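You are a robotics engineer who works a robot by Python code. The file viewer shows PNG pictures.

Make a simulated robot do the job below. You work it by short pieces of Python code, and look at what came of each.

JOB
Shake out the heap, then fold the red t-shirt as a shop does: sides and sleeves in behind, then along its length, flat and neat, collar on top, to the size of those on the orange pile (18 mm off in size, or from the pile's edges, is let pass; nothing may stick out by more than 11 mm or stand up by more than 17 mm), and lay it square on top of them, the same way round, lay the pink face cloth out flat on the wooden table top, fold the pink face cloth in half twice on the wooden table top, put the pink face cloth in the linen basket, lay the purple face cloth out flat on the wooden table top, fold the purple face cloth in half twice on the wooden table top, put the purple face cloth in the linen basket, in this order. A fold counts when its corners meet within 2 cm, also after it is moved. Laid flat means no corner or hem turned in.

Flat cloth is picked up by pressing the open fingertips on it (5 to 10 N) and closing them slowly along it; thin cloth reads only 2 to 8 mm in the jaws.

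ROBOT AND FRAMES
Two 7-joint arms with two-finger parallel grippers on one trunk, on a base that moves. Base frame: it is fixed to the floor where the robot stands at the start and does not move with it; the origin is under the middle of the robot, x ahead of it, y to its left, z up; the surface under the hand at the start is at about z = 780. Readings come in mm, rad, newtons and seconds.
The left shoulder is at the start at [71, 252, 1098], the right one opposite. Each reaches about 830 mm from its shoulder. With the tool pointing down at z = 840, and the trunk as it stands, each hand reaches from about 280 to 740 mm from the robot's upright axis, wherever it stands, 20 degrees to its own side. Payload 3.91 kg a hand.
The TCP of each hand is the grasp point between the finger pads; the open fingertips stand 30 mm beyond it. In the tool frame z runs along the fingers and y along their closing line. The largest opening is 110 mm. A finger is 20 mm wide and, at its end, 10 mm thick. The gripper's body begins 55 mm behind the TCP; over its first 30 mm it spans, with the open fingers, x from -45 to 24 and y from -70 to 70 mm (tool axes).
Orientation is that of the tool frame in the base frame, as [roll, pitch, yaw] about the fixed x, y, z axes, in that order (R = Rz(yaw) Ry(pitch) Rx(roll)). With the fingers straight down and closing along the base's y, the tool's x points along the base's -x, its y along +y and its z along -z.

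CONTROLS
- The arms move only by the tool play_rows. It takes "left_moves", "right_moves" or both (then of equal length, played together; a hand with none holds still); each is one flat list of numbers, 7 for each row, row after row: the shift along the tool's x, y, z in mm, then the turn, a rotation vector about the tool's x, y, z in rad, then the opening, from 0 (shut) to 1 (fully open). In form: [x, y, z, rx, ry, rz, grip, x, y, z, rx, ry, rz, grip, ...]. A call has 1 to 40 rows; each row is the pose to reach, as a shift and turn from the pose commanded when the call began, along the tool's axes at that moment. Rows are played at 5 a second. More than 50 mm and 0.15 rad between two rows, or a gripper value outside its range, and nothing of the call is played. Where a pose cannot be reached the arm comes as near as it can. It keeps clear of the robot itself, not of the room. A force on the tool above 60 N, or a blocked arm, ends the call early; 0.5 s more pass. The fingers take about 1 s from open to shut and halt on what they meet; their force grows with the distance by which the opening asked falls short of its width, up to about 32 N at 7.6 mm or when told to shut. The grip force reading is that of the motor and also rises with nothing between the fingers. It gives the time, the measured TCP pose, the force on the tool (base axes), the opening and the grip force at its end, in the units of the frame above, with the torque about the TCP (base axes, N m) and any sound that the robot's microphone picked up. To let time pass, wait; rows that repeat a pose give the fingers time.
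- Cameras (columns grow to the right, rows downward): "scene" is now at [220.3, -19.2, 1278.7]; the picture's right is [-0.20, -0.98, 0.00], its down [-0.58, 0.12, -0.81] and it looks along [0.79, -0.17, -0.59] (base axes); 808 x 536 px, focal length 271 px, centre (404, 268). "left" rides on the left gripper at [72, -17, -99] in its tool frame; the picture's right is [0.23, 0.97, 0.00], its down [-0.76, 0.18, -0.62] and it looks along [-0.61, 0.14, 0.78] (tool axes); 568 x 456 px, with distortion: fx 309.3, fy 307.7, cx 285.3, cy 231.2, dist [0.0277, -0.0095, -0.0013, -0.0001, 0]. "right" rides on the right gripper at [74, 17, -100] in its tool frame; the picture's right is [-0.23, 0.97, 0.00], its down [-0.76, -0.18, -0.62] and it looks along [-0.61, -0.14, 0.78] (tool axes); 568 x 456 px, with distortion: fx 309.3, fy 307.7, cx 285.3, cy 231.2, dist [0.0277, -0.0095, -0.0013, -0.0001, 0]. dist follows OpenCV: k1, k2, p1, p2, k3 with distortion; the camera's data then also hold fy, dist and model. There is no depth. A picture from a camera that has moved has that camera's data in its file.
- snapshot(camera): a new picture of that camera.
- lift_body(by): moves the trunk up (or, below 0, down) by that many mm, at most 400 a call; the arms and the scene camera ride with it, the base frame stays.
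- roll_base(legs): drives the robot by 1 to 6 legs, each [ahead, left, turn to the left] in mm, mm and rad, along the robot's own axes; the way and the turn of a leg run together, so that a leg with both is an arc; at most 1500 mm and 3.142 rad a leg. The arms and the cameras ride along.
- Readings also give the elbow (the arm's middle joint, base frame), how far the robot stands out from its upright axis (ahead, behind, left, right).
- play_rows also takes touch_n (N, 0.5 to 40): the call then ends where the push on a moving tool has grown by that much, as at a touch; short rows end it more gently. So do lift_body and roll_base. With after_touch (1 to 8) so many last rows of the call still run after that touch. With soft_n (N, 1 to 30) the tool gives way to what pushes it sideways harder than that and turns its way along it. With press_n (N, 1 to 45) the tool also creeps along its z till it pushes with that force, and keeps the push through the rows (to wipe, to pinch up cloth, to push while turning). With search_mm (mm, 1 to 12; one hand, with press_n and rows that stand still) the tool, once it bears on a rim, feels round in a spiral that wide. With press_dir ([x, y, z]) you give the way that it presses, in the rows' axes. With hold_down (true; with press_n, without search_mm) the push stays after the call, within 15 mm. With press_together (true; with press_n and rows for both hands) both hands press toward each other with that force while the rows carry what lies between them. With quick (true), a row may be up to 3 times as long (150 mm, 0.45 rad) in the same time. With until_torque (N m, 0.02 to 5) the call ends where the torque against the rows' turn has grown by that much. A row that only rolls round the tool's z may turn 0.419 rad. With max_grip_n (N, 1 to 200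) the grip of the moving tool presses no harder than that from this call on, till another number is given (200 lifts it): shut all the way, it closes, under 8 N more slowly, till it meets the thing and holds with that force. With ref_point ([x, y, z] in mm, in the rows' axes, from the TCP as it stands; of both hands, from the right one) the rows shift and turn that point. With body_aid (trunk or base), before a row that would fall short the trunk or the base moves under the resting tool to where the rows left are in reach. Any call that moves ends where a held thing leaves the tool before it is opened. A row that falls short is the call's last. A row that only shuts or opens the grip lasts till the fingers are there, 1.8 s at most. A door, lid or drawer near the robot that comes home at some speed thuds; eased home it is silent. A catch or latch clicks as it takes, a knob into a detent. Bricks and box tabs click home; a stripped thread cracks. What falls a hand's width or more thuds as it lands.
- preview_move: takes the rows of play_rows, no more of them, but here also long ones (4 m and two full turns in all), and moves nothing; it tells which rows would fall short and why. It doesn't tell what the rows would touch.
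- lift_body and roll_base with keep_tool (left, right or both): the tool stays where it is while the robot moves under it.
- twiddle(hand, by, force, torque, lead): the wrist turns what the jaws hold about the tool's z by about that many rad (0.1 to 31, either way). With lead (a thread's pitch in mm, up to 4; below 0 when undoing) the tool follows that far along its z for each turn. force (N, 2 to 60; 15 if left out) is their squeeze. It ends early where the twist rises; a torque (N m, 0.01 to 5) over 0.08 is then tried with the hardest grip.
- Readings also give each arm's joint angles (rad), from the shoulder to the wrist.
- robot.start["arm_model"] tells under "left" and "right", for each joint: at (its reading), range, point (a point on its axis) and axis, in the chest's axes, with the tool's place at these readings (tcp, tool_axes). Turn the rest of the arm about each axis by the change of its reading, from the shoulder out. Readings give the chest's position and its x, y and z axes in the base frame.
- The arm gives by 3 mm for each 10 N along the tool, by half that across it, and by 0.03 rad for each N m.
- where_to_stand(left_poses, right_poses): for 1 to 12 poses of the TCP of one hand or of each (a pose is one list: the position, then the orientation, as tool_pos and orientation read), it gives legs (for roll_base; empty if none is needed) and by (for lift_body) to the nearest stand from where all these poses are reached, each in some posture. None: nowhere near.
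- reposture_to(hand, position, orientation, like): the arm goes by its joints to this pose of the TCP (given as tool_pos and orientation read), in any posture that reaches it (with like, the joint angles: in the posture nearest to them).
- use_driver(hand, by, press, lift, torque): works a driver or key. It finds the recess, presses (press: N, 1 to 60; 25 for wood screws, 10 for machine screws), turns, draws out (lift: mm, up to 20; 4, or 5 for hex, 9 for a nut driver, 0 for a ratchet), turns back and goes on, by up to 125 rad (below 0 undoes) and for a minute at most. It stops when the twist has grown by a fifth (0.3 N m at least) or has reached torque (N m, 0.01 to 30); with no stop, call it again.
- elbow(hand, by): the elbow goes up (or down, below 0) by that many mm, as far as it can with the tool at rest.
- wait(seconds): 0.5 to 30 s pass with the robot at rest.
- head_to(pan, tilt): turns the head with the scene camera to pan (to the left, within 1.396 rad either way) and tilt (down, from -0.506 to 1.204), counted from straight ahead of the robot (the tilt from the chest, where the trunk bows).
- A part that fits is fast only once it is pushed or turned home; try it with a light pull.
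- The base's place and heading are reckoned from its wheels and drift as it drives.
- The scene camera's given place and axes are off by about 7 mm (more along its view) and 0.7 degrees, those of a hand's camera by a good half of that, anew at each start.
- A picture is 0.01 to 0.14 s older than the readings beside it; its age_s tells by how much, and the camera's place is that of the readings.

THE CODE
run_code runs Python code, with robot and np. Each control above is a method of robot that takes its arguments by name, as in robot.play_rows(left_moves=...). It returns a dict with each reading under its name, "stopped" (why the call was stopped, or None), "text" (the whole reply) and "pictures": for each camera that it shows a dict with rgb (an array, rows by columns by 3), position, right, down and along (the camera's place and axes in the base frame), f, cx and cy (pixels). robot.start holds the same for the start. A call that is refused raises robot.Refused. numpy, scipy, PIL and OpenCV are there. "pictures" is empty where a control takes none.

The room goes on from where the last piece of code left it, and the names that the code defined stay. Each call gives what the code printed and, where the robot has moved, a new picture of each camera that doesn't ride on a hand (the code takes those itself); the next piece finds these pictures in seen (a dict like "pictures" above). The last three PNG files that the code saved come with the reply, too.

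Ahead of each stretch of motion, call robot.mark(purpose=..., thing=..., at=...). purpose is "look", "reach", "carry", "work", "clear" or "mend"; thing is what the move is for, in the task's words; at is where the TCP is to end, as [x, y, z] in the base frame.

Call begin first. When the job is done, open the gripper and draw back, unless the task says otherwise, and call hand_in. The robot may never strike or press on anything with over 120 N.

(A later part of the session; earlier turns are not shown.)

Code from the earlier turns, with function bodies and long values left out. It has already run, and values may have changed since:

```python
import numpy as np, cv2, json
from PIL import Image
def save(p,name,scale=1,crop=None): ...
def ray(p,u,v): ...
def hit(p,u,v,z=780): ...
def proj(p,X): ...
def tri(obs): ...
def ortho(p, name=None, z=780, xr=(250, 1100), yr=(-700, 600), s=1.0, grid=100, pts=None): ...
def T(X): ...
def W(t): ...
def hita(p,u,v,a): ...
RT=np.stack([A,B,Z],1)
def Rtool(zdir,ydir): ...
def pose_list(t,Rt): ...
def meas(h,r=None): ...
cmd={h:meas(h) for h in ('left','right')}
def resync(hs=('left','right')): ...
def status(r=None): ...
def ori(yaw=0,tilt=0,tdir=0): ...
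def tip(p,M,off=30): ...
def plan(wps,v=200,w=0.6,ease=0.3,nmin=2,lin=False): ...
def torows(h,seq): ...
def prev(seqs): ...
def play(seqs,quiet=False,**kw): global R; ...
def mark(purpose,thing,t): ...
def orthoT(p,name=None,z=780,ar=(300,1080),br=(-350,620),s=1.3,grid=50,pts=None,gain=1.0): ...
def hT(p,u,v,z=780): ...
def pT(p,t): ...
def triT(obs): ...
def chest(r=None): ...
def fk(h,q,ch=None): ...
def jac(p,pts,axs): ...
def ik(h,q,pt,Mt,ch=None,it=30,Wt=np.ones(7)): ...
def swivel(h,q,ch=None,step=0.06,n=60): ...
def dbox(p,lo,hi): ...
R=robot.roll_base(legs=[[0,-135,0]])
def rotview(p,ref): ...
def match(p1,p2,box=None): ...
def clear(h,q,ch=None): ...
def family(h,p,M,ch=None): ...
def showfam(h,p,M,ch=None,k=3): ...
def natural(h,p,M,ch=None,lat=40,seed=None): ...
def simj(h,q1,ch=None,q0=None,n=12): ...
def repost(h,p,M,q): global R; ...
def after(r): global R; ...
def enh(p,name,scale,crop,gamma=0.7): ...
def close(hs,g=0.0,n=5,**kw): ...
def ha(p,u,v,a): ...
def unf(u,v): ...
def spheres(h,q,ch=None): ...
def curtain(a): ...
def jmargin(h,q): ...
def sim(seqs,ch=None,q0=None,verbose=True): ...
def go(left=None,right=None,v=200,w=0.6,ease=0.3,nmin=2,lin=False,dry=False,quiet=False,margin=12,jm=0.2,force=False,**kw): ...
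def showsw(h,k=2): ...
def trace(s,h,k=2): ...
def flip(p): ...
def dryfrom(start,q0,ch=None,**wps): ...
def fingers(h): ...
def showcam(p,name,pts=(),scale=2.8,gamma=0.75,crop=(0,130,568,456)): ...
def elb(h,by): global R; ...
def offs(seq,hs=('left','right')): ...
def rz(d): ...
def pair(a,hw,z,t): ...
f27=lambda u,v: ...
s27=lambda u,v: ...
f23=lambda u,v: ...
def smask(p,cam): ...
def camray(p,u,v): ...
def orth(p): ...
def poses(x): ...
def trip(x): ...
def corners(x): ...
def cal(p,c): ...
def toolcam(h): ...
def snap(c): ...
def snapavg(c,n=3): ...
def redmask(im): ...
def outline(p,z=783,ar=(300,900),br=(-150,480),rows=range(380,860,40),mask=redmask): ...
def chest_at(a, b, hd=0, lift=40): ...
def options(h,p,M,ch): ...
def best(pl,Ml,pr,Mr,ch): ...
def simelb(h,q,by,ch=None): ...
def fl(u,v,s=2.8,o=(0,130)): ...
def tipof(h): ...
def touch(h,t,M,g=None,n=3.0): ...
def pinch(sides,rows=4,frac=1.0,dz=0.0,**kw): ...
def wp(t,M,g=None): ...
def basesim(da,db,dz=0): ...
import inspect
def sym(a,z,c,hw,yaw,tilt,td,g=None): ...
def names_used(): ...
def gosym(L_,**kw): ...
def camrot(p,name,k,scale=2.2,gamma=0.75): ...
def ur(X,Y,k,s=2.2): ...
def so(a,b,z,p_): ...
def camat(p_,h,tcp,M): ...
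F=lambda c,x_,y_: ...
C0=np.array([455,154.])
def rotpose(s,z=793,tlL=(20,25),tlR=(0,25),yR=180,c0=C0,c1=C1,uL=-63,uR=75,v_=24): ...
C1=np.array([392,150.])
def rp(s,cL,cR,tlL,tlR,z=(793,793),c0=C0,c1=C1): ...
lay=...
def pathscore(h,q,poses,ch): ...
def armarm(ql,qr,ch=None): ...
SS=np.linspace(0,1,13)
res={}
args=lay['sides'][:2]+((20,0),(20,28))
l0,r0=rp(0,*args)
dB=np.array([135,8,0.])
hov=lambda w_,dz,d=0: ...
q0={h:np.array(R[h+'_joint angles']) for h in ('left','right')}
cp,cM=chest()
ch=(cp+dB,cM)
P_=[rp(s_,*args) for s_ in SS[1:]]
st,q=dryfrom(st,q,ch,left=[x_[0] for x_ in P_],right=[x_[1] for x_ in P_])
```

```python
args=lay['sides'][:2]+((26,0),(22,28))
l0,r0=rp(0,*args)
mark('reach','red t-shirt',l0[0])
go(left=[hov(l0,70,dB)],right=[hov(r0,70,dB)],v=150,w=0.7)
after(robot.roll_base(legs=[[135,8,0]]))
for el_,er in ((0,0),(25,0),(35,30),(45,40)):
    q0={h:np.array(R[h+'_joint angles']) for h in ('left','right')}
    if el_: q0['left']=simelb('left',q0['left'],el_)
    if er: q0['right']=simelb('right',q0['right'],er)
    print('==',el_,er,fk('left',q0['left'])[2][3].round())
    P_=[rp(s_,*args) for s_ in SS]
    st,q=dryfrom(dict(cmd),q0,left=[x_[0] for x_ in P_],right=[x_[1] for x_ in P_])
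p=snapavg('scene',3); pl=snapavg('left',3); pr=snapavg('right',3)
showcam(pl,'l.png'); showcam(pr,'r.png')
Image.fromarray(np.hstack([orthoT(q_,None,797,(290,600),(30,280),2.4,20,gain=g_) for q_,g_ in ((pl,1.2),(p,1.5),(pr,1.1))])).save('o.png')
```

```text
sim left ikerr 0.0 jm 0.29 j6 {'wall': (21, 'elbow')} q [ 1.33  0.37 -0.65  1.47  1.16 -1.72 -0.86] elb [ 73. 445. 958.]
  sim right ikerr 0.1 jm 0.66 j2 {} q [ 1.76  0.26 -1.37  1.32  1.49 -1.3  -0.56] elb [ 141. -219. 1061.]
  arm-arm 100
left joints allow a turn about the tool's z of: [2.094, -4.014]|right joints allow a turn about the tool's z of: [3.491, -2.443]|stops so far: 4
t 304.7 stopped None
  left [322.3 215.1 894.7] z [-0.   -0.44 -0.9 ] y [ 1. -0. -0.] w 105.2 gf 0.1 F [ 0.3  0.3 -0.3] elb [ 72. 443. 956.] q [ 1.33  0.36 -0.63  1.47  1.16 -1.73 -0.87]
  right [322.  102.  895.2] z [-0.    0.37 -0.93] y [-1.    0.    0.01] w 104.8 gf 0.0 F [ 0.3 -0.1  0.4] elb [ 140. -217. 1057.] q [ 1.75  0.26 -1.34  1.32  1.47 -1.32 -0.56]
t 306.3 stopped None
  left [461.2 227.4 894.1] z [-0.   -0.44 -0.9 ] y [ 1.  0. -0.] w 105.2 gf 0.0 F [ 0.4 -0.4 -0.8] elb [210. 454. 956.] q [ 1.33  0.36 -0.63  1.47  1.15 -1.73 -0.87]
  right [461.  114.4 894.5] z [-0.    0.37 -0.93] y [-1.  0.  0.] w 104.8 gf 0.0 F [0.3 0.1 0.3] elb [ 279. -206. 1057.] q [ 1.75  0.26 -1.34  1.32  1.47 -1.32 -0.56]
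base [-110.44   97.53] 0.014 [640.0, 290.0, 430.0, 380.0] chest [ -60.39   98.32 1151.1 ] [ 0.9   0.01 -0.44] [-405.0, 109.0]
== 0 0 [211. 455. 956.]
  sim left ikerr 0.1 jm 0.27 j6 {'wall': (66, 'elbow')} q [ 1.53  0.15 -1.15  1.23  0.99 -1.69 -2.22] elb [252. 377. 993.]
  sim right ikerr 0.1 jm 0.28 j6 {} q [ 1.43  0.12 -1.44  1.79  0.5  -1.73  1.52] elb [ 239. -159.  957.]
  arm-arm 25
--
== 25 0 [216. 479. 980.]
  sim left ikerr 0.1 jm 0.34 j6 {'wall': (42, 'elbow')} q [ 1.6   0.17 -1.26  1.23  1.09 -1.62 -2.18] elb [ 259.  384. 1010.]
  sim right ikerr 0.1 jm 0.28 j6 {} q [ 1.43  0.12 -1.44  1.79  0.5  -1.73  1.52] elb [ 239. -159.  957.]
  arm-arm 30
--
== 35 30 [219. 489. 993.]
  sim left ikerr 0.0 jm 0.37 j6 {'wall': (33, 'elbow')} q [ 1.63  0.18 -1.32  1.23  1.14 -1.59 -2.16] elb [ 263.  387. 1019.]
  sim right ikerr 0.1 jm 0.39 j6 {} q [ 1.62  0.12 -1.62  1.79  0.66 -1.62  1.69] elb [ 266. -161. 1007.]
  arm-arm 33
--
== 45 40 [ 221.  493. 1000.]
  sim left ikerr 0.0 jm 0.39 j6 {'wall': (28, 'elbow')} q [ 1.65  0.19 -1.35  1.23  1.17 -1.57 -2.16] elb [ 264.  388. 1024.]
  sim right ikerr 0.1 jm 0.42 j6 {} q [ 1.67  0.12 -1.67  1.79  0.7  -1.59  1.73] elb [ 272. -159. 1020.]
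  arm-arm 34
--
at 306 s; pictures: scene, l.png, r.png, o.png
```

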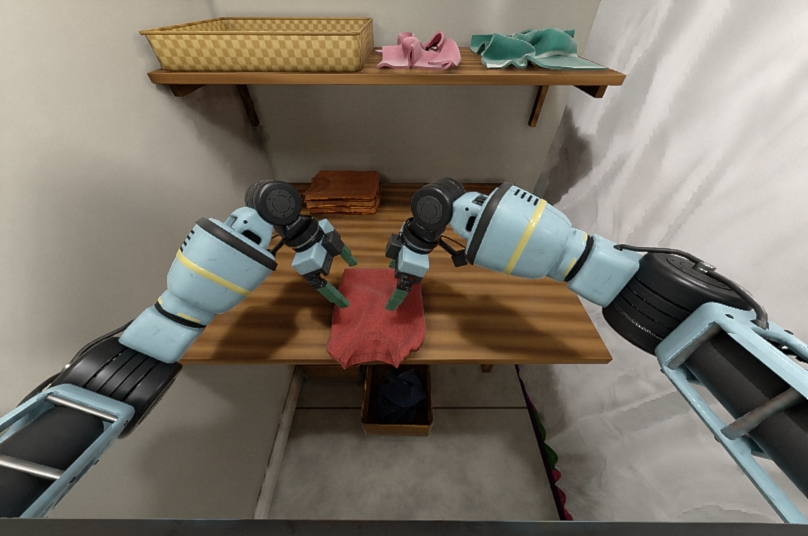

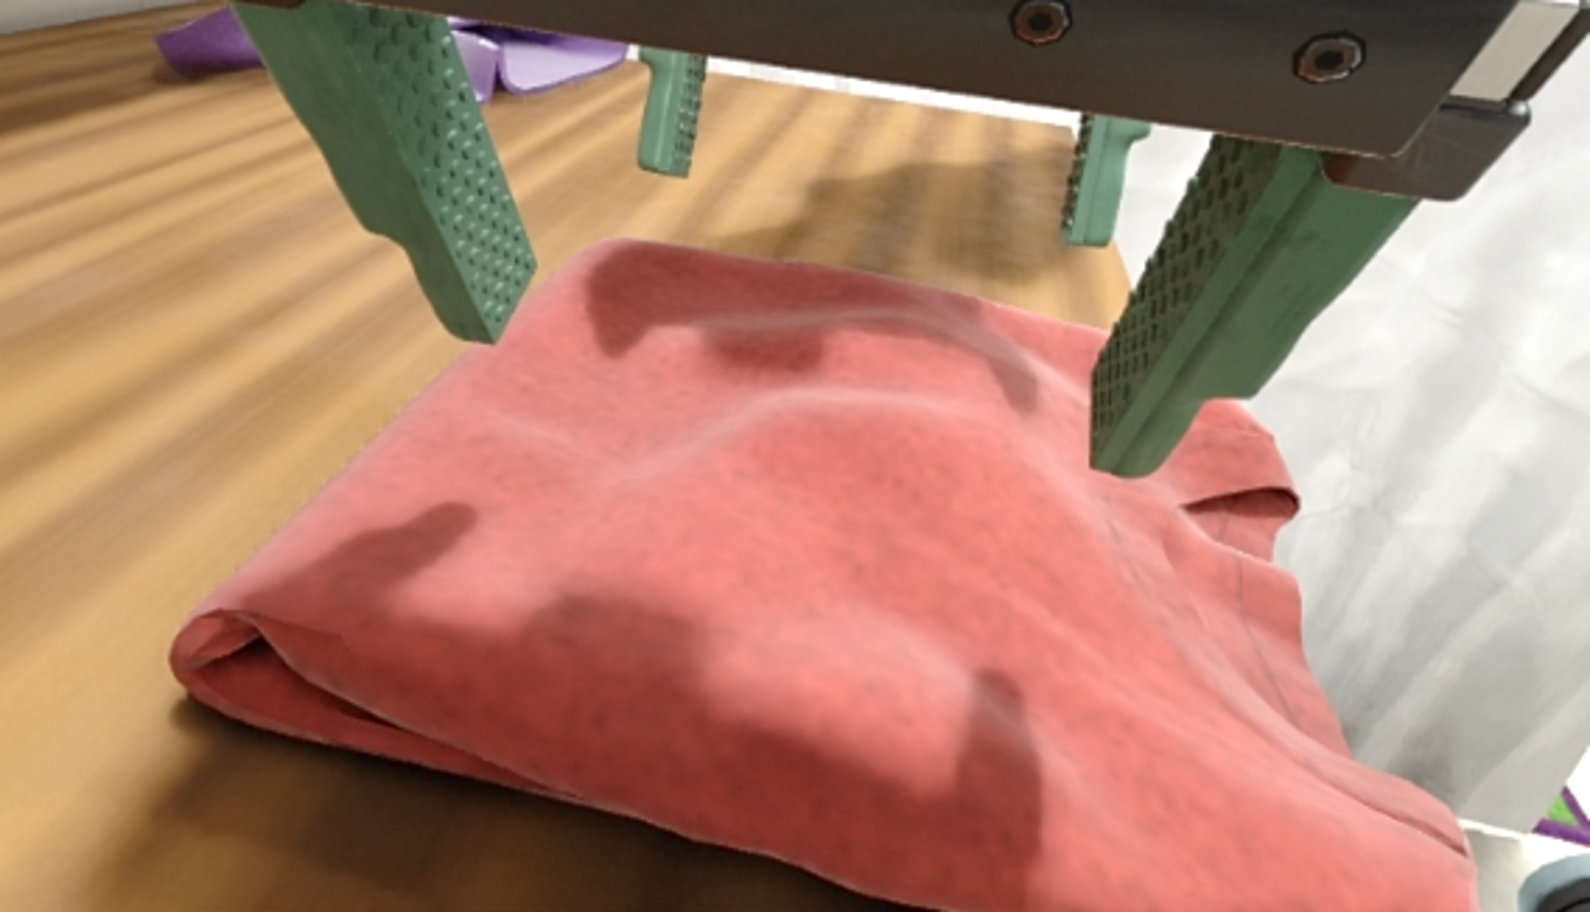

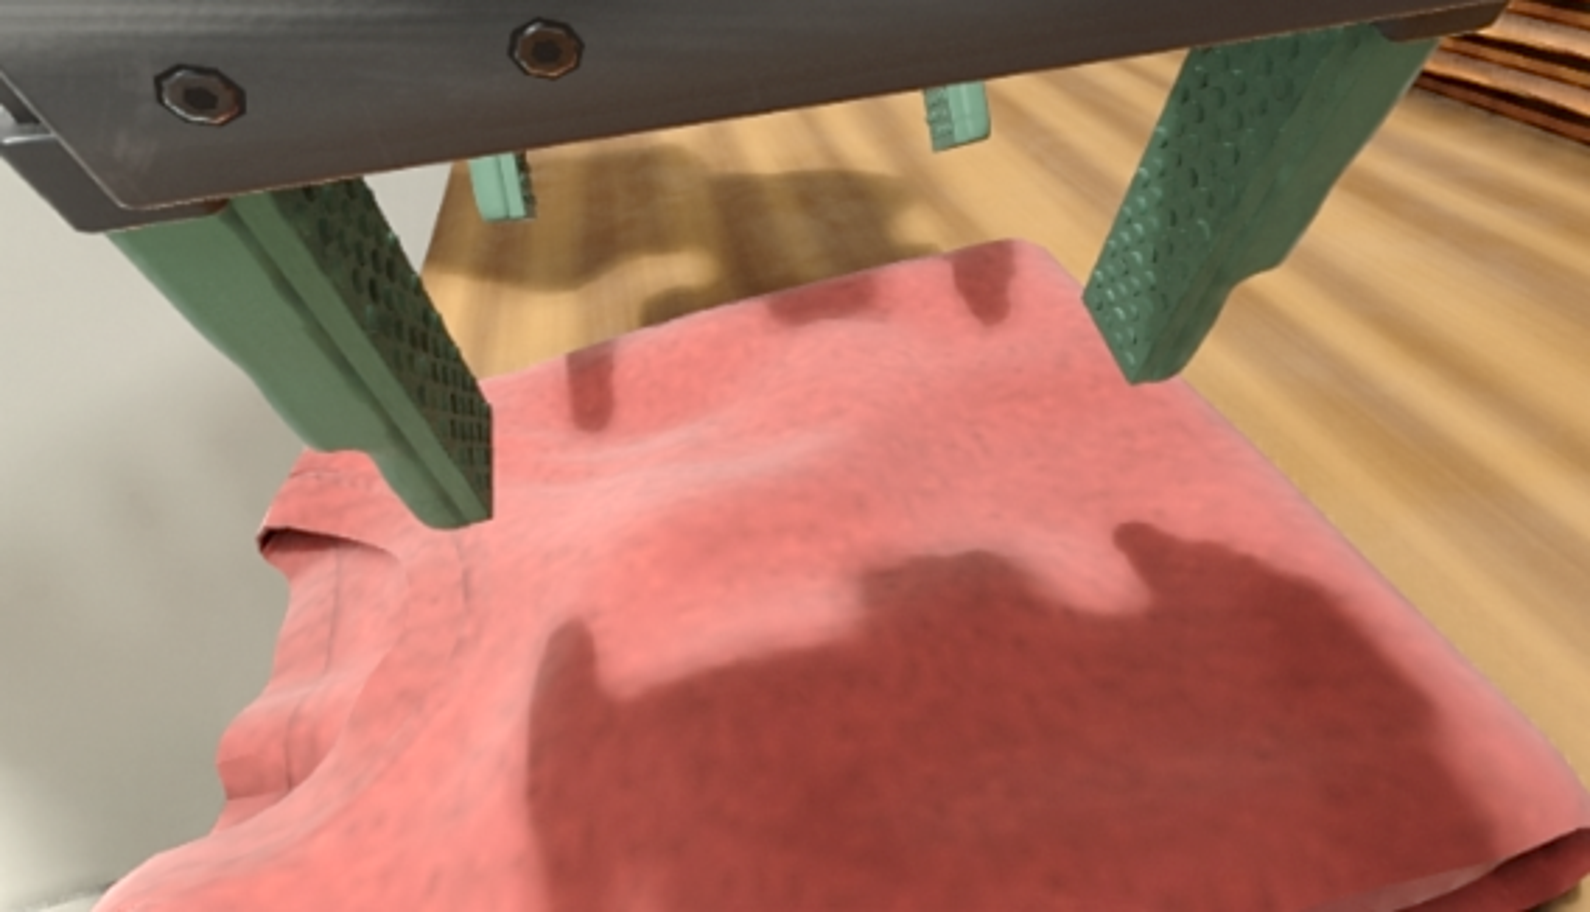

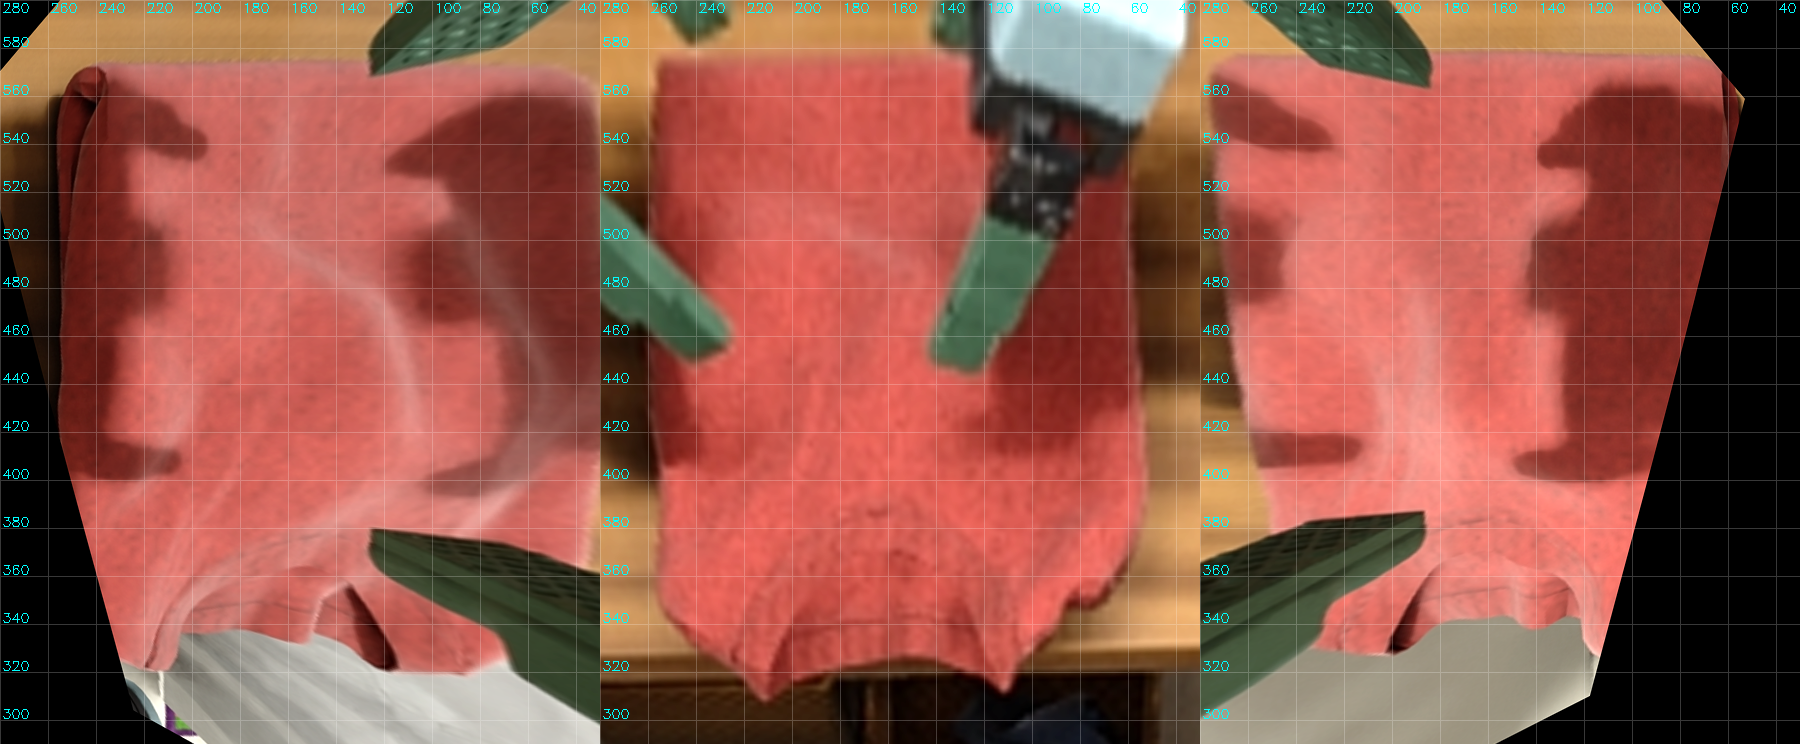

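```python
def sweep(ps,ar,br,zs,s=1.0,win=7,hp=6):
    sc=[]
    for z in zs:
        ims=[]
        for q_ in ps:
            im=orthoT(q_,None,z,ar,br,s,0).astype(np.float32); g=np.log(im.sum(2)+10)
            g=cv2.GaussianBlur(g,(0,0),0.8*s)-cv2.GaussianBlur(g,(0,0),hp*s); ims.append(g)
        G_=lambda x_:cv2.GaussianBlur(x_,(0,0),win*s)
        sc.append(G_(ims[0]*ims[1])/np.sqrt(G_(ims[0]**2)*G_(ims[1]**2)+1e-12))
    sc=np.array(sc); return np.array(zs)[sc.argmax(0)],sc.max(0)
pl=snapavg('left',8); pr=snapavg('right',8)
zz,cf=sweep([pl,pr],(320,590),(50,270),np.arange(780,845,1.0),s=1.5,win=7,hp=3)
print('     ',' '.join('%4d'%b_ for b_ in range(250,59,-15)))
for a_ in range(570,339,-15):
    print(a_,' ',' '.join(('%4d'%(zz[int((590-a_)*1.5),int((270-b_)*1.5)]-780) if cf[int((590-a_)*1.5),int((270-b_)*1.5)]>0.45 else '   .') for b_ in range(250,59,-15)))
```

```text
250  235  220  205  190  175  160  145  130  115  100   85   70
570      .    .    .    .    .    .    .    .    .    .    .    .    .
555      .   32    .    .    .    .    .    .    .    .    .    .    .
540      .    .   32   30    .    .    .    .   29    .   35    .    .
525      .    .   28    .    .    .    .    .    .    .    .    .    .
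510     25   37    .    .    .    .    .    .    .    .   62    .    .
495     13    .   32    .    .    .    .    .   33    .    .    .    .
480     24   41   32    .    .    .    .    .    .    .    .    .    .
465     23    .    .    .    .    .   45    .    .    .    .    .   40
450     22   32    .    .    .    .   45    .   26   40   47    .    .
435     48    .    .    .    .    .   52    .   27   41    .    .    .
420     47    .    .    .    .    .    .    .    .    .    .   24    .
405      .    .    .    .    .    .    .    .    .    .    .   43    .
390      .    .    .    .    .    .    .    .    .    .    .    .    .
375      .    .    .    .    .    .    .    .    .    4    .    .    .
360      .    .    .    .    .    .    .    .    .    .    .    .    .
345      .    .    .    9    .    .    .    .    .    .    .    .    .
at 306 s; pictures: none, as the robot has not moved
```

```python
Ml=ori(-90,28,-90); Mr=ori(90,28,90)
mark('work','red t-shirt',tip((452,157,800),Ml))
go(left=[wp((455,175,850),Ml,0.4),wp((455,160,808),Ml,0.32)],right=[wp((455,100,850),Mr,0.4),wp((452,106,810),Mr,0.32)],v=90)
touch('left',(455,160,790),Ml,n=7); touch('right',(452,106,790),Mr,n=7)
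go(left=[wp((455,166,840),Ml,0.32),hov(l0,70)],right=[wp((452,106,840),Mr,0.32),hov(r0,70)],v=100,quiet=True)
pl=snapavg('left',8); pr=snapavg('right',8)
def hmap(ps,ar,br,step=15,z0=780,zr=(780,845),thr=0.45):
    zz,cf=sweep(ps,(ar[0]-15,ar[1]+15),(br[0]-15,br[1]+15),np.arange(*zr,1.0),s=1.5,win=7,hp=3)
    bs=range(br[1],br[0]-1,-step); print('     ',' '.join('%4d'%b_ for b_ in bs))
    for a_ in range(ar[1],ar[0]-1,-step):
        i=int((ar[1]+15-a_)*1.5); print('%4d '%a_,' '.join(('%4d'%(zz[i,int((br[1]+15-b_)*1.5)]-z0) if cf[i,int((br[1]+15-b_)*1.5)]>thr else '   .') for b_ in bs))
hmap([pl,pr],(345,570),(70,250))
showcam(pl,'l.png'); showcam(pr,'r.png')
```

```text
sim left ikerr 0.2 jm 0.29 j6 {'wall': (69, 'elbow')} q [ 1.25  0.27 -0.7   1.41  1.07 -1.58 -0.88] elb [201. 423. 930.]
  sim right ikerr 0.2 jm 0.68 j2 {} q [ 1.61  0.36 -1.33  1.37  1.45 -1.17 -0.65] elb [ 259. -238. 1016.]
  arm-arm 80
left joints allow a turn about the tool's z of: [2.094, -4.363]|right joints allow a turn about the tool's z of: [3.665, -2.269]|stops so far: 4
t 309.3 stopped None
  left [454.9 174.5 835. ] z [-0.   -0.47 -0.88] y [ 1. -0. -0.] w 36.2 gf 0.1 F [ 0.2 -0.2 -0.2] elb [201. 423. 931.] q [ 1.25  0.27 -0.7   1.4   1.07 -1.59 -0.88]
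  right [451.   91.9 836.6] z [-0.    0.47 -0.88] y [-1. -0.  0.] w 33.0 gf 0.3 F [0.  0.  0.9] elb [ 258. -237. 1014.] q [ 1.6   0.35 -1.32  1.37  1.44 -1.18 -0.65]
left joints allow a turn about the tool's z of: [2.094, -4.363]|stops so far: 4|stopped in row 4 (left hand): the force on the tool changed by as much as was asked; the commanded pose now lies on the row's line, as far along as the tool got
left touch at [455.2  160.11 794.51] F [ 0.6 -0.1  2.6] True
right joints allow a turn about the tool's z of: [3.665, -2.269]|stops so far: 4|stopped in row 5 (right hand): the force on the tool changed by as much as was asked; the commanded pose now lies on the row's line, as far along as the tool got
right touch at [451.6  105.43 799.41] F [0.6 0.1 3.8] True
left joints allow a turn about the tool's z of: [2.094, -4.014]|right joints allow a turn about the tool's z of: [4.014, -2.443]|stops so far: 4
       250  235  220  205  190  175  160  145  130  115  100   85   70
 570     .    .    .    .    .    .    .    .    .    .    .    .    .
 555     .    .    .    .    .    .    .    .    .    .    .    .    .
 540     .    .   32    .    .    .    .    .   27    .    .    .    .
 525     .    .   30    .    .    .    .    .   27   27    .    .    .
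 510     .   38    .   58    .    .    3    .    .   26   26    .    .
 495    25    .   33    .    .    .    .    .    .   56    .    .   31
 480    24    .   33   34    .    .    5    .    .    .    .    .    .
 465    23   42    .    .    .    .    .    .    .    .    .    .   36
 450     .   34   34    .   63    .    .    .    .   19   52    .   36
 435    21   33    7   17   63    .    .    .    .    .    .   22   23
 420     .    .    .    .    .    .    .    .    .    .    .   21   21
 405    37    .    .    .    .    .    .    .    .    .    .    .    .
 390     .    .    .   57    .    .    .    .    .    .    .    .    .
 375     .    .    .    .    .    .    .    .    .    4    .    .    .
 360     .    .    .    .    .    .    .    .    .    .    .    .    .
 345     .    .    .    .    .    .    .    .    .    .    .    .    .
at 315 s; pictures: scene, l.png, r.png
```

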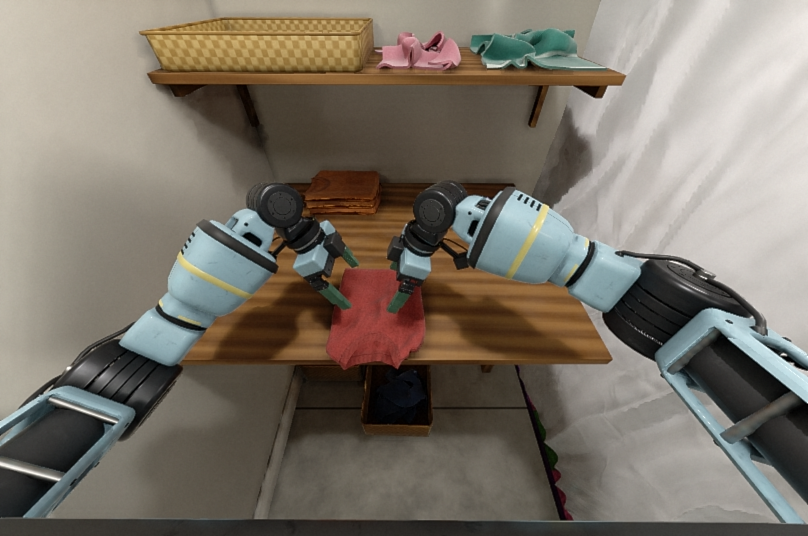

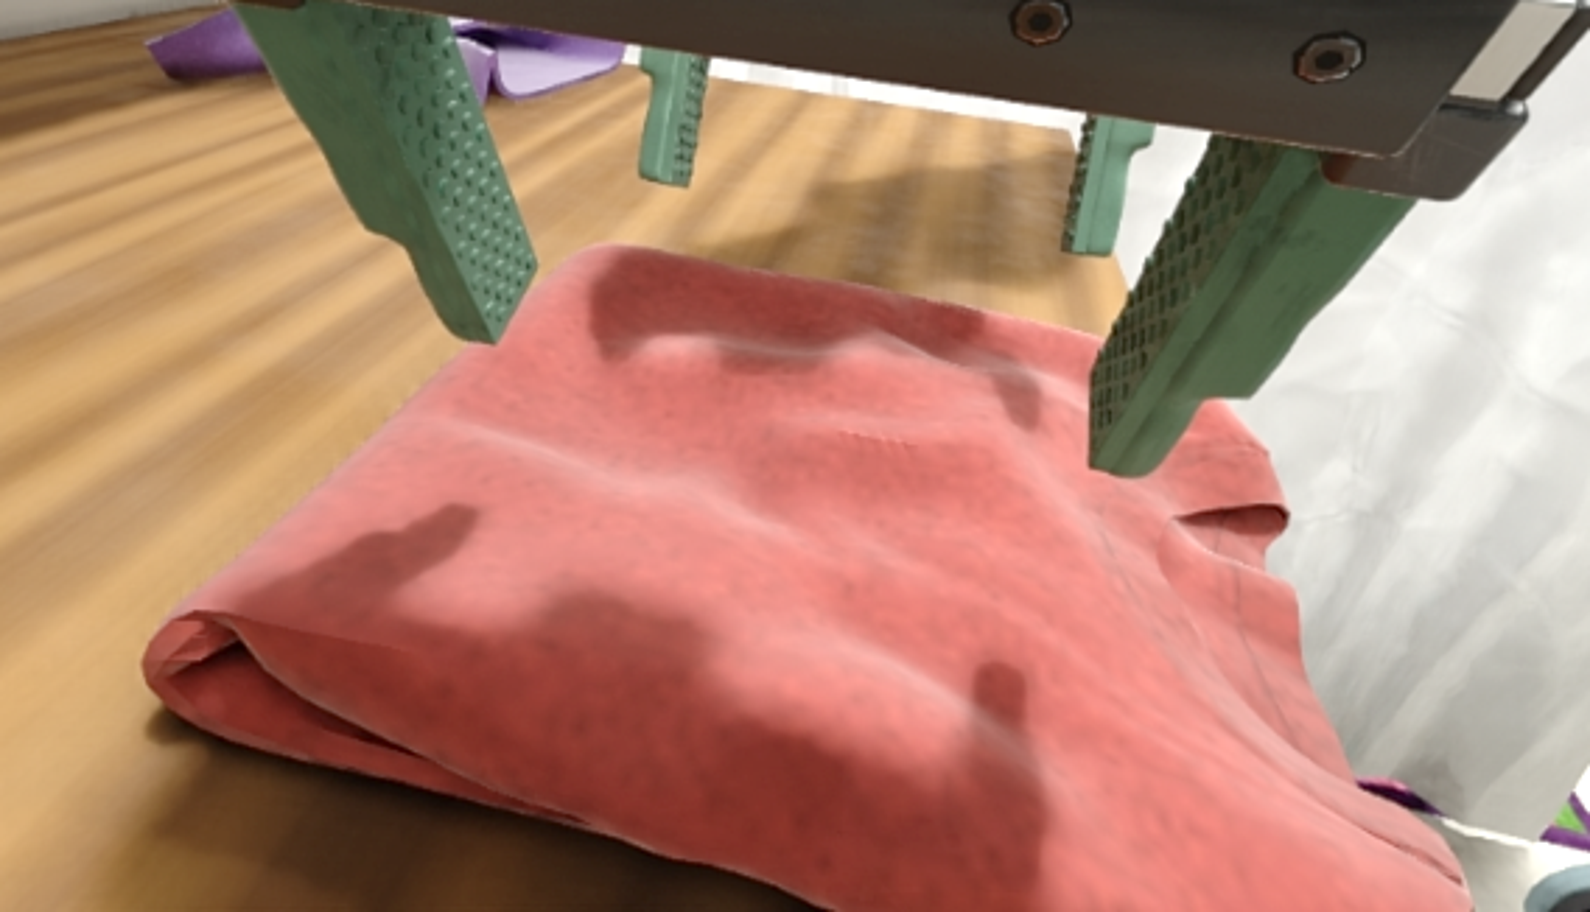

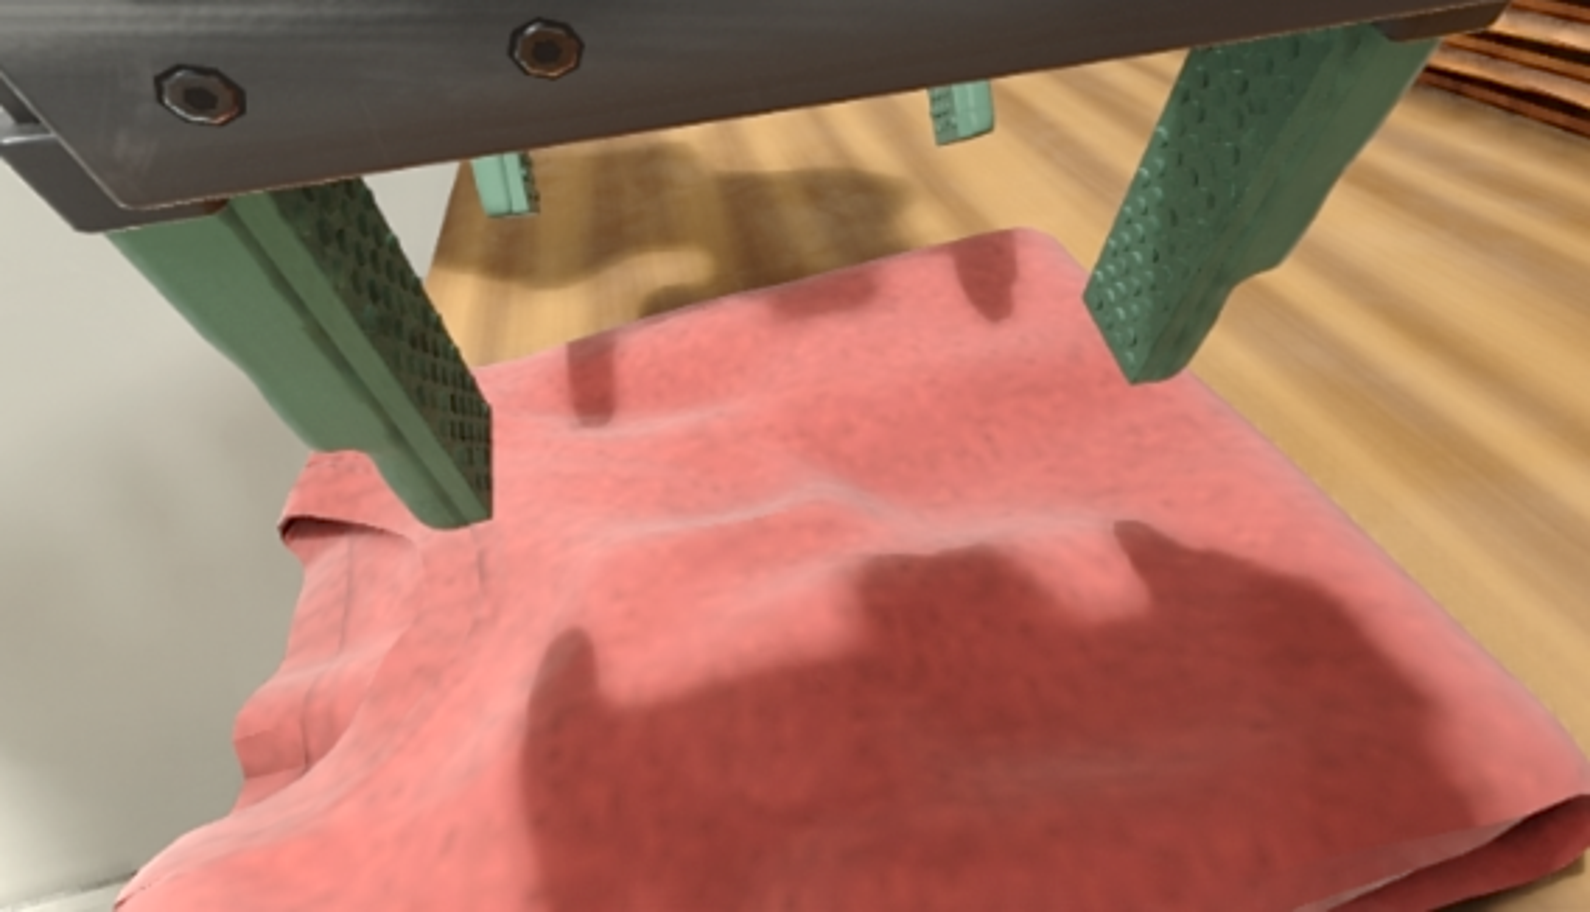

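```python
print('peak',triT([F(pl,878,333),F(pr,825,482)]))
C0=np.array([459,157.]); C1=np.array([392,152.])
elb('left',25); resync()
rq=lambda s,z:rp(s,*args,z=z,c0=C0,c1=C1)
l0,r0=rq(0,(797,797))
mark('work','red t-shirt',rq(1,(790,790))[0][0])
go(left=[l0],right=[r0],v=100,quiet=True)
for h,w_ in (('left',l0),('right',r0)):
    touch(h,w_[0]+w_[1][:,2]*30-[0,0,16],w_[1],n=6); print(h,(RT.T@np.array(R[h+'_wrist_torque'])).round(2) if h+'_wrist_torque' in R else [k for k in R if 'tor' in k])
status()
```

```text
peak (array([451.7, 129.7, 835.1]), [8.0, 8.0])
elbow left [214. 475. 975.] [ 1.4   0.43 -0.79  1.49  1.27 -1.62 -0.81] None
left joints allow a turn about the tool's z of: [2.094, -4.538]|right joints allow a turn about the tool's z of: [3.665, -2.269]|stops so far: 4
left joints allow a turn about the tool's z of: [2.094, -4.538]|stops so far: 4|stopped in row 4 (left hand): the force on the tool changed by as much as was asked; the commanded pose now lies on the row's line, as far along as the tool got
left touch at [461.29 213.56 793.74] F [0.  0.  2.8] True
left [-0.04  0.03 -0.03]
right joints allow a turn about the tool's z of: [3.665, -2.269]|stops so far: 4|stopped in row 4 (right hand): the force on the tool changed by as much as was asked; the commanded pose now lies on the row's line, as far along as the tool got
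right touch at [461.25 124.39 795.98] F [0.4 0.  3.6] True
right [-0.01  0.1   0.06]
t 320.5 stopped stopped in row 4 (right hand): the force on the tool changed by as much as was asked; the commanded pose now lies on the row's line, as far along as the tool got
  left [461.1 226.6 821.9] z [-0.   -0.44 -0.9 ] y [ 1.  0. -0.] w 104.8 gf 0.1 F [ 0.4 -0.3  1.4] elb [201. 469. 951.] q [ 1.31  0.42 -0.82  1.38  1.21 -1.5  -0.93]
  right [461.2 113.2 823.8] z [-0.    0.38 -0.93] y [-1. -0.  0.] w 104.8 gf 0.1 F [0.4 0.  3.6] elb [ 268. -198. 1020.] q [ 1.63  0.23 -1.36  1.23  1.4  -1.23 -0.64]
at 320 s; pictures: scene
```

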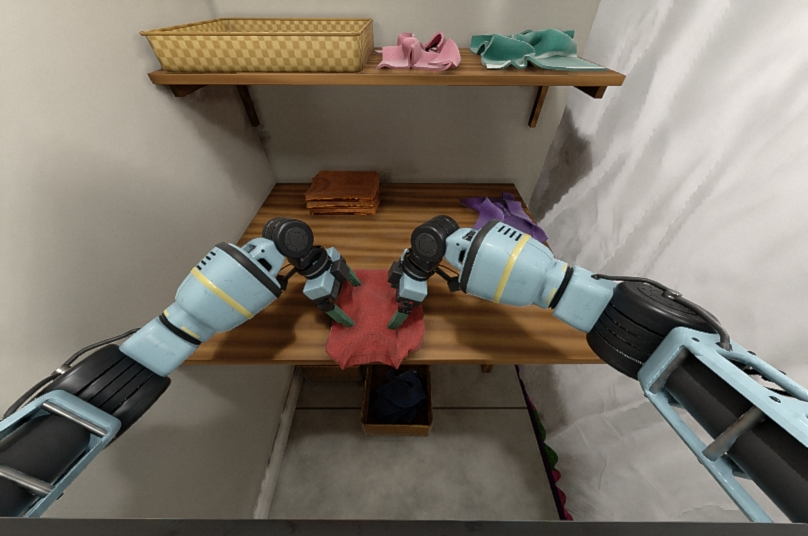

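```python
zc=[788.6,791.6]
def turn(s0,s1,n=4,**kw):
    P_=[rq(s_,zc) for s_ in np.linspace(s0,s1,n+1)[1:]]
    go(left=[x_[0] for x_ in P_],right=[x_[1] for x_ in P_],v=70,w=0.45,margin=5,**kw)
    for h in ('left','right'): print(h,'tq',(RT.T@np.array(R[h+'_wrist_torque'])).round(2))
turn(0,0.25)
p=snapavg('scene',3); pl=snapavg('left',2); pr=snapavg('right',2)
showcam(pl,'l.png'); showcam(pr,'r.png'); orthoT(p,'o.png',800,(270,640),(-20,330),2.6,20,gain=1.5)
```

```text
sim left ikerr 0.1 jm 0.4 j6 {'wall': (55, 'elbow'), 'table': (76, 'cam')} q [ 1.48  0.28 -0.94  1.07  1.22 -1.61 -1.37] elb [240. 422. 987.]
  sim right ikerr 0.1 jm 0.64 j2 {} q [ 1.59  0.31 -1.38  1.46  1.17 -1.16 -0.05] elb [ 259. -221. 1010.]
  arm-arm 90
left joints allow a turn about the tool's z of: [1.571, -4.887]|right joints allow a turn about the tool's z of: [3.665, -2.967]|stops so far: 4
t 322.3 stopped None
  left [487.1 216.1 821.1] z [-0.13 -0.31 -0.94] y [ 0.92 -0.38 -0.01] w 104.8 gf 0.1 F [-0.8  0.6  1.9] elb [241. 420. 987.] q [ 1.48  0.27 -0.93  1.06  1.22 -1.61 -1.37]
  right [445.1 114.1 823.5] z [ 0.15  0.37 -0.92] y [-0.93  0.38 -0.  ] w 104.8 gf 0.0 F [ 1.  -0.1  3.8] elb [ 259. -221. 1008.] q [ 1.58  0.3  -1.37  1.46  1.17 -1.17 -0.07]
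left tq [-0.08  0.02  0.02]
right tq [0.02 0.08 0.12]
at 323 s; pictures: scene, l.png, r.png, o.png
```

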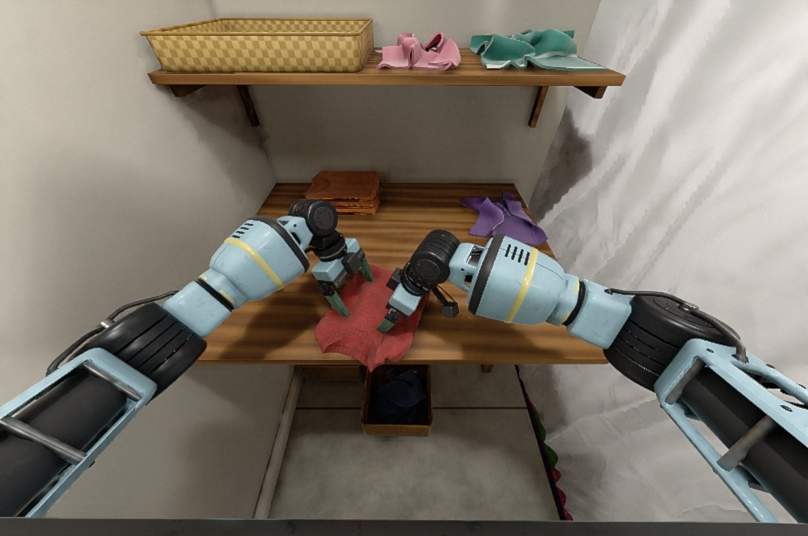

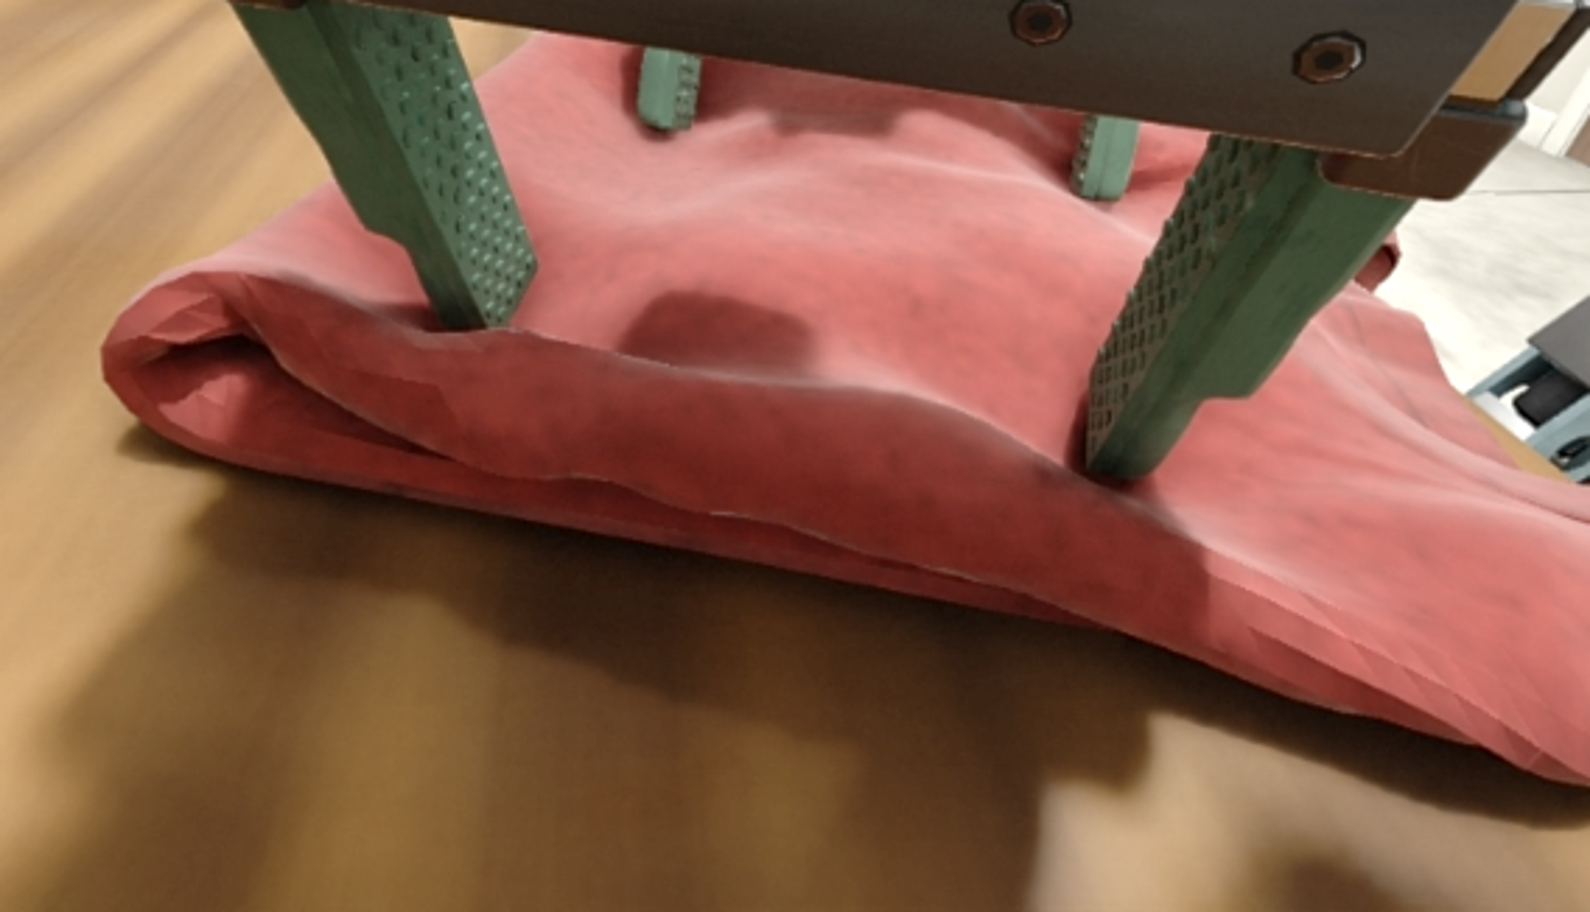

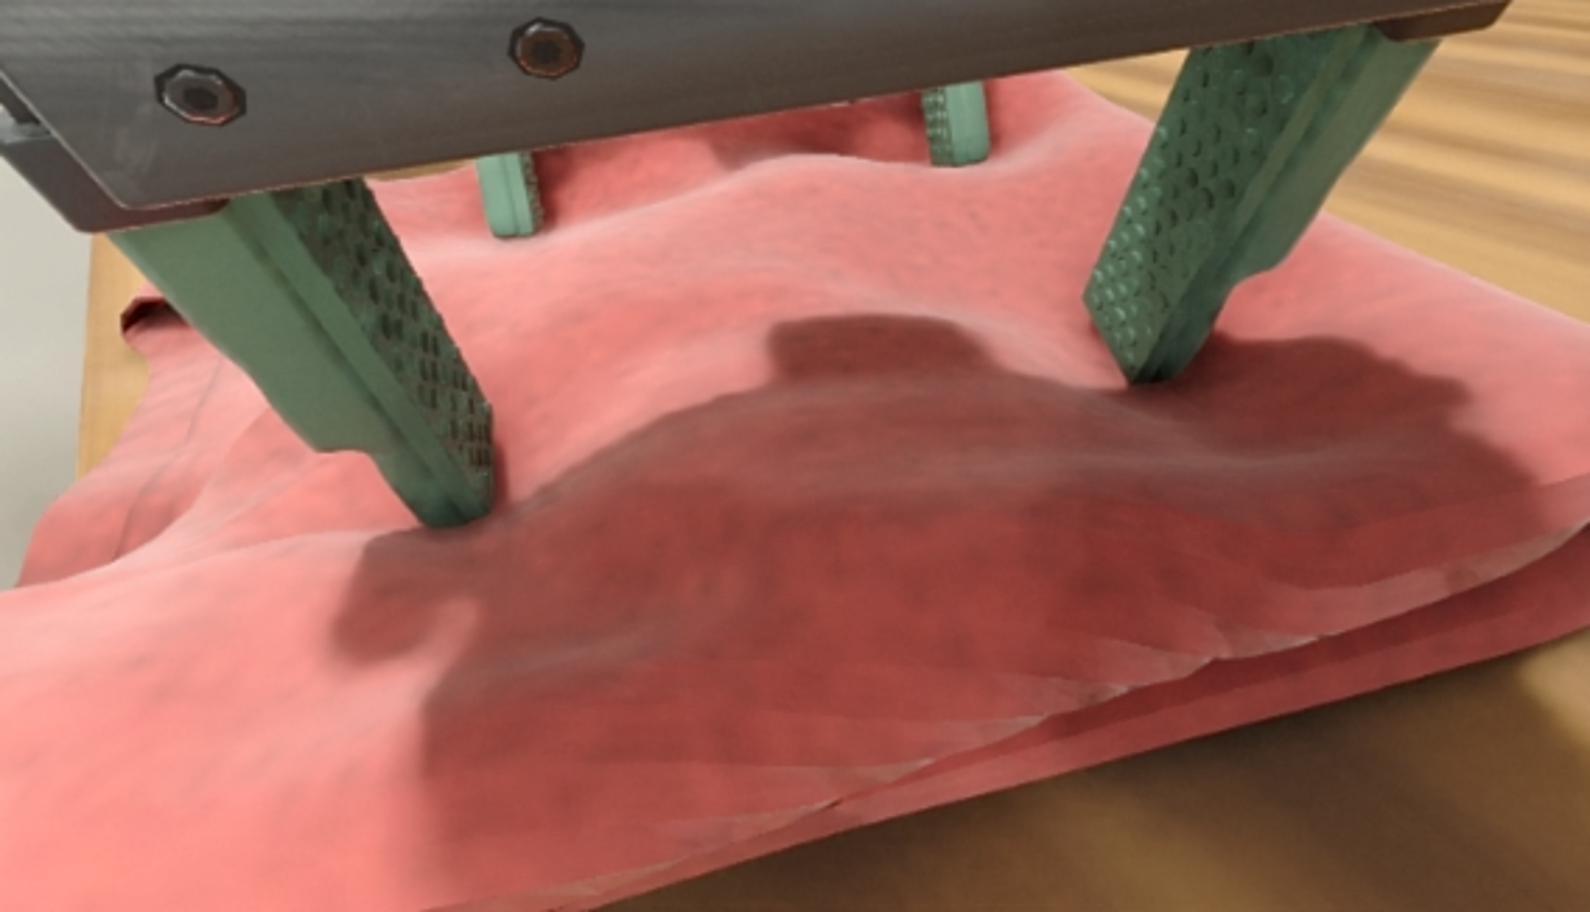

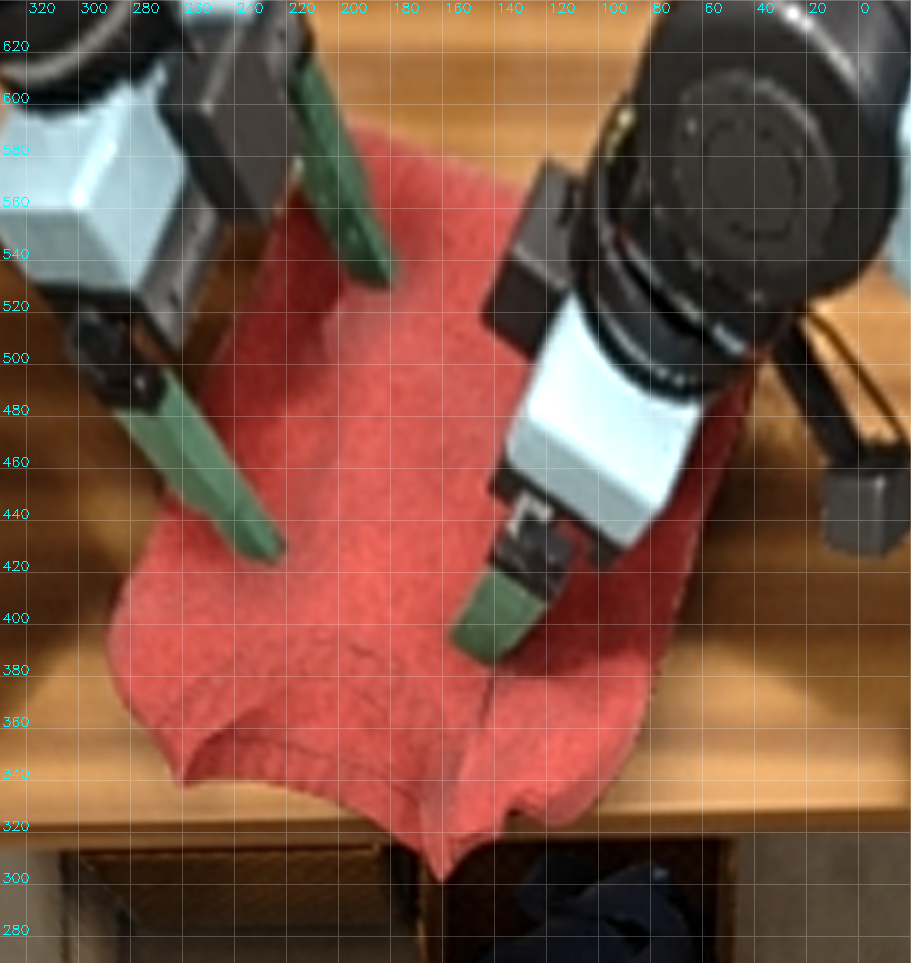

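```python
src=inspect.getsource(rp).replace("*np.clip(t_/8,-1,1)",""); exec(src)
zc=[788.2,791.6]
turn(0.25,0.65,5)
fz={h:(RT.T@np.array(R[h+'_wrist_force']))[2] for h in ('left','right')}
for i,h in enumerate(('left','right')): zc[i]+=np.clip((fz[h]-3.0)*0.3,-1.5,1.5)
print(zc)
turn(0.65,1.0,5)
p=snapavg('scene',3); pl=snapavg('left',2); pr=snapavg('right',2)
showcam(pl,'l.png'); showcam(pr,'r.png'); orthoT(p,'o.png',800,(250,620),(-20,330),2.6,20,gain=1.5)
```

```text
sim left ikerr 0.3 jm 0.33 j6 {} q [ 1.57  0.17 -1.11  1.03  1.14 -1.67 -1.86] elb [ 256.  384. 1006.]
  sim right ikerr 0.1 jm 0.62 j6 {} q [ 1.48  0.28 -1.39  1.76  0.71 -1.38  0.88] elb [ 243. -214.  976.]
  arm-arm 75
left joints allow a turn about the tool's z of: [1.047, -5.411]|right joints allow a turn about the tool's z of: [2.967, -4.712]|stops so far: 4
t 324.7 stopped None
  left [478.4 184.  820.3] z [-0.13 -0.09 -0.99] y [ 0.52 -0.85  0.  ] w 104.8 gf 0.2 F [0.4 0.8 2.5] elb [ 256.  384. 1005.] q [ 1.56  0.17 -1.1   1.03  1.14 -1.68 -1.86]
  right [388.3 128.1 823.1] z [ 0.38  0.23 -0.9 ] y [-0.52  0.85 -0.  ] w 104.8 gf 0.1 F [ 1.6 -0.2  3. ] elb [ 243. -215.  976.] q [ 1.48  0.28 -1.39  1.76  0.7  -1.38  0.88]
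left tq [-0.07  0.06  0.04]
right tq [0.03 0.02 0.09]
[np.float64(788.0500000000001), np.float64(791.6)]
  sim left ikerr 0.2 jm 0.33 j6 {} q [ 1.56  0.19 -1.23  1.28  1.06 -1.65 -2.17] elb [ 253.  389. 1000.]
  sim right ikerr 0.1 jm 0.26 j6 {} q [ 1.38  0.1  -1.39  1.78  0.45 -1.75  1.47] elb [ 230. -155.  945.]
  arm-arm 25
left joints allow a turn about the tool's z of: [0.873, -4.014]|right joints allow a turn about the tool's z of: [2.269, -3.491]|stops so far: 4
t 326.9 stopped None
  left [447.5 149.1 819.6] z [-0. -0. -1.] y [-0. -1.  0.] w 104.8 gf 0.1 F [0.1 0.8 3.3] elb [ 253.  388. 1000.] q [ 1.55  0.18 -1.23  1.27  1.05 -1.65 -2.17]
  right [345.3 149.2 822.7] z [ 0.47  0.   -0.88] y [0. 1. 0.] w 104.8 gf 0.0 F [ 1.3 -0.4  2.2] elb [ 229. -155.  944.] q [ 1.38  0.1  -1.39  1.78  0.44 -1.74  1.47]
left tq [-0.03  0.05  0.05]
right tq [ 0.02 -0.05  0.06]
at 327 s; pictures: scene, l.png, r.png, o.png
```

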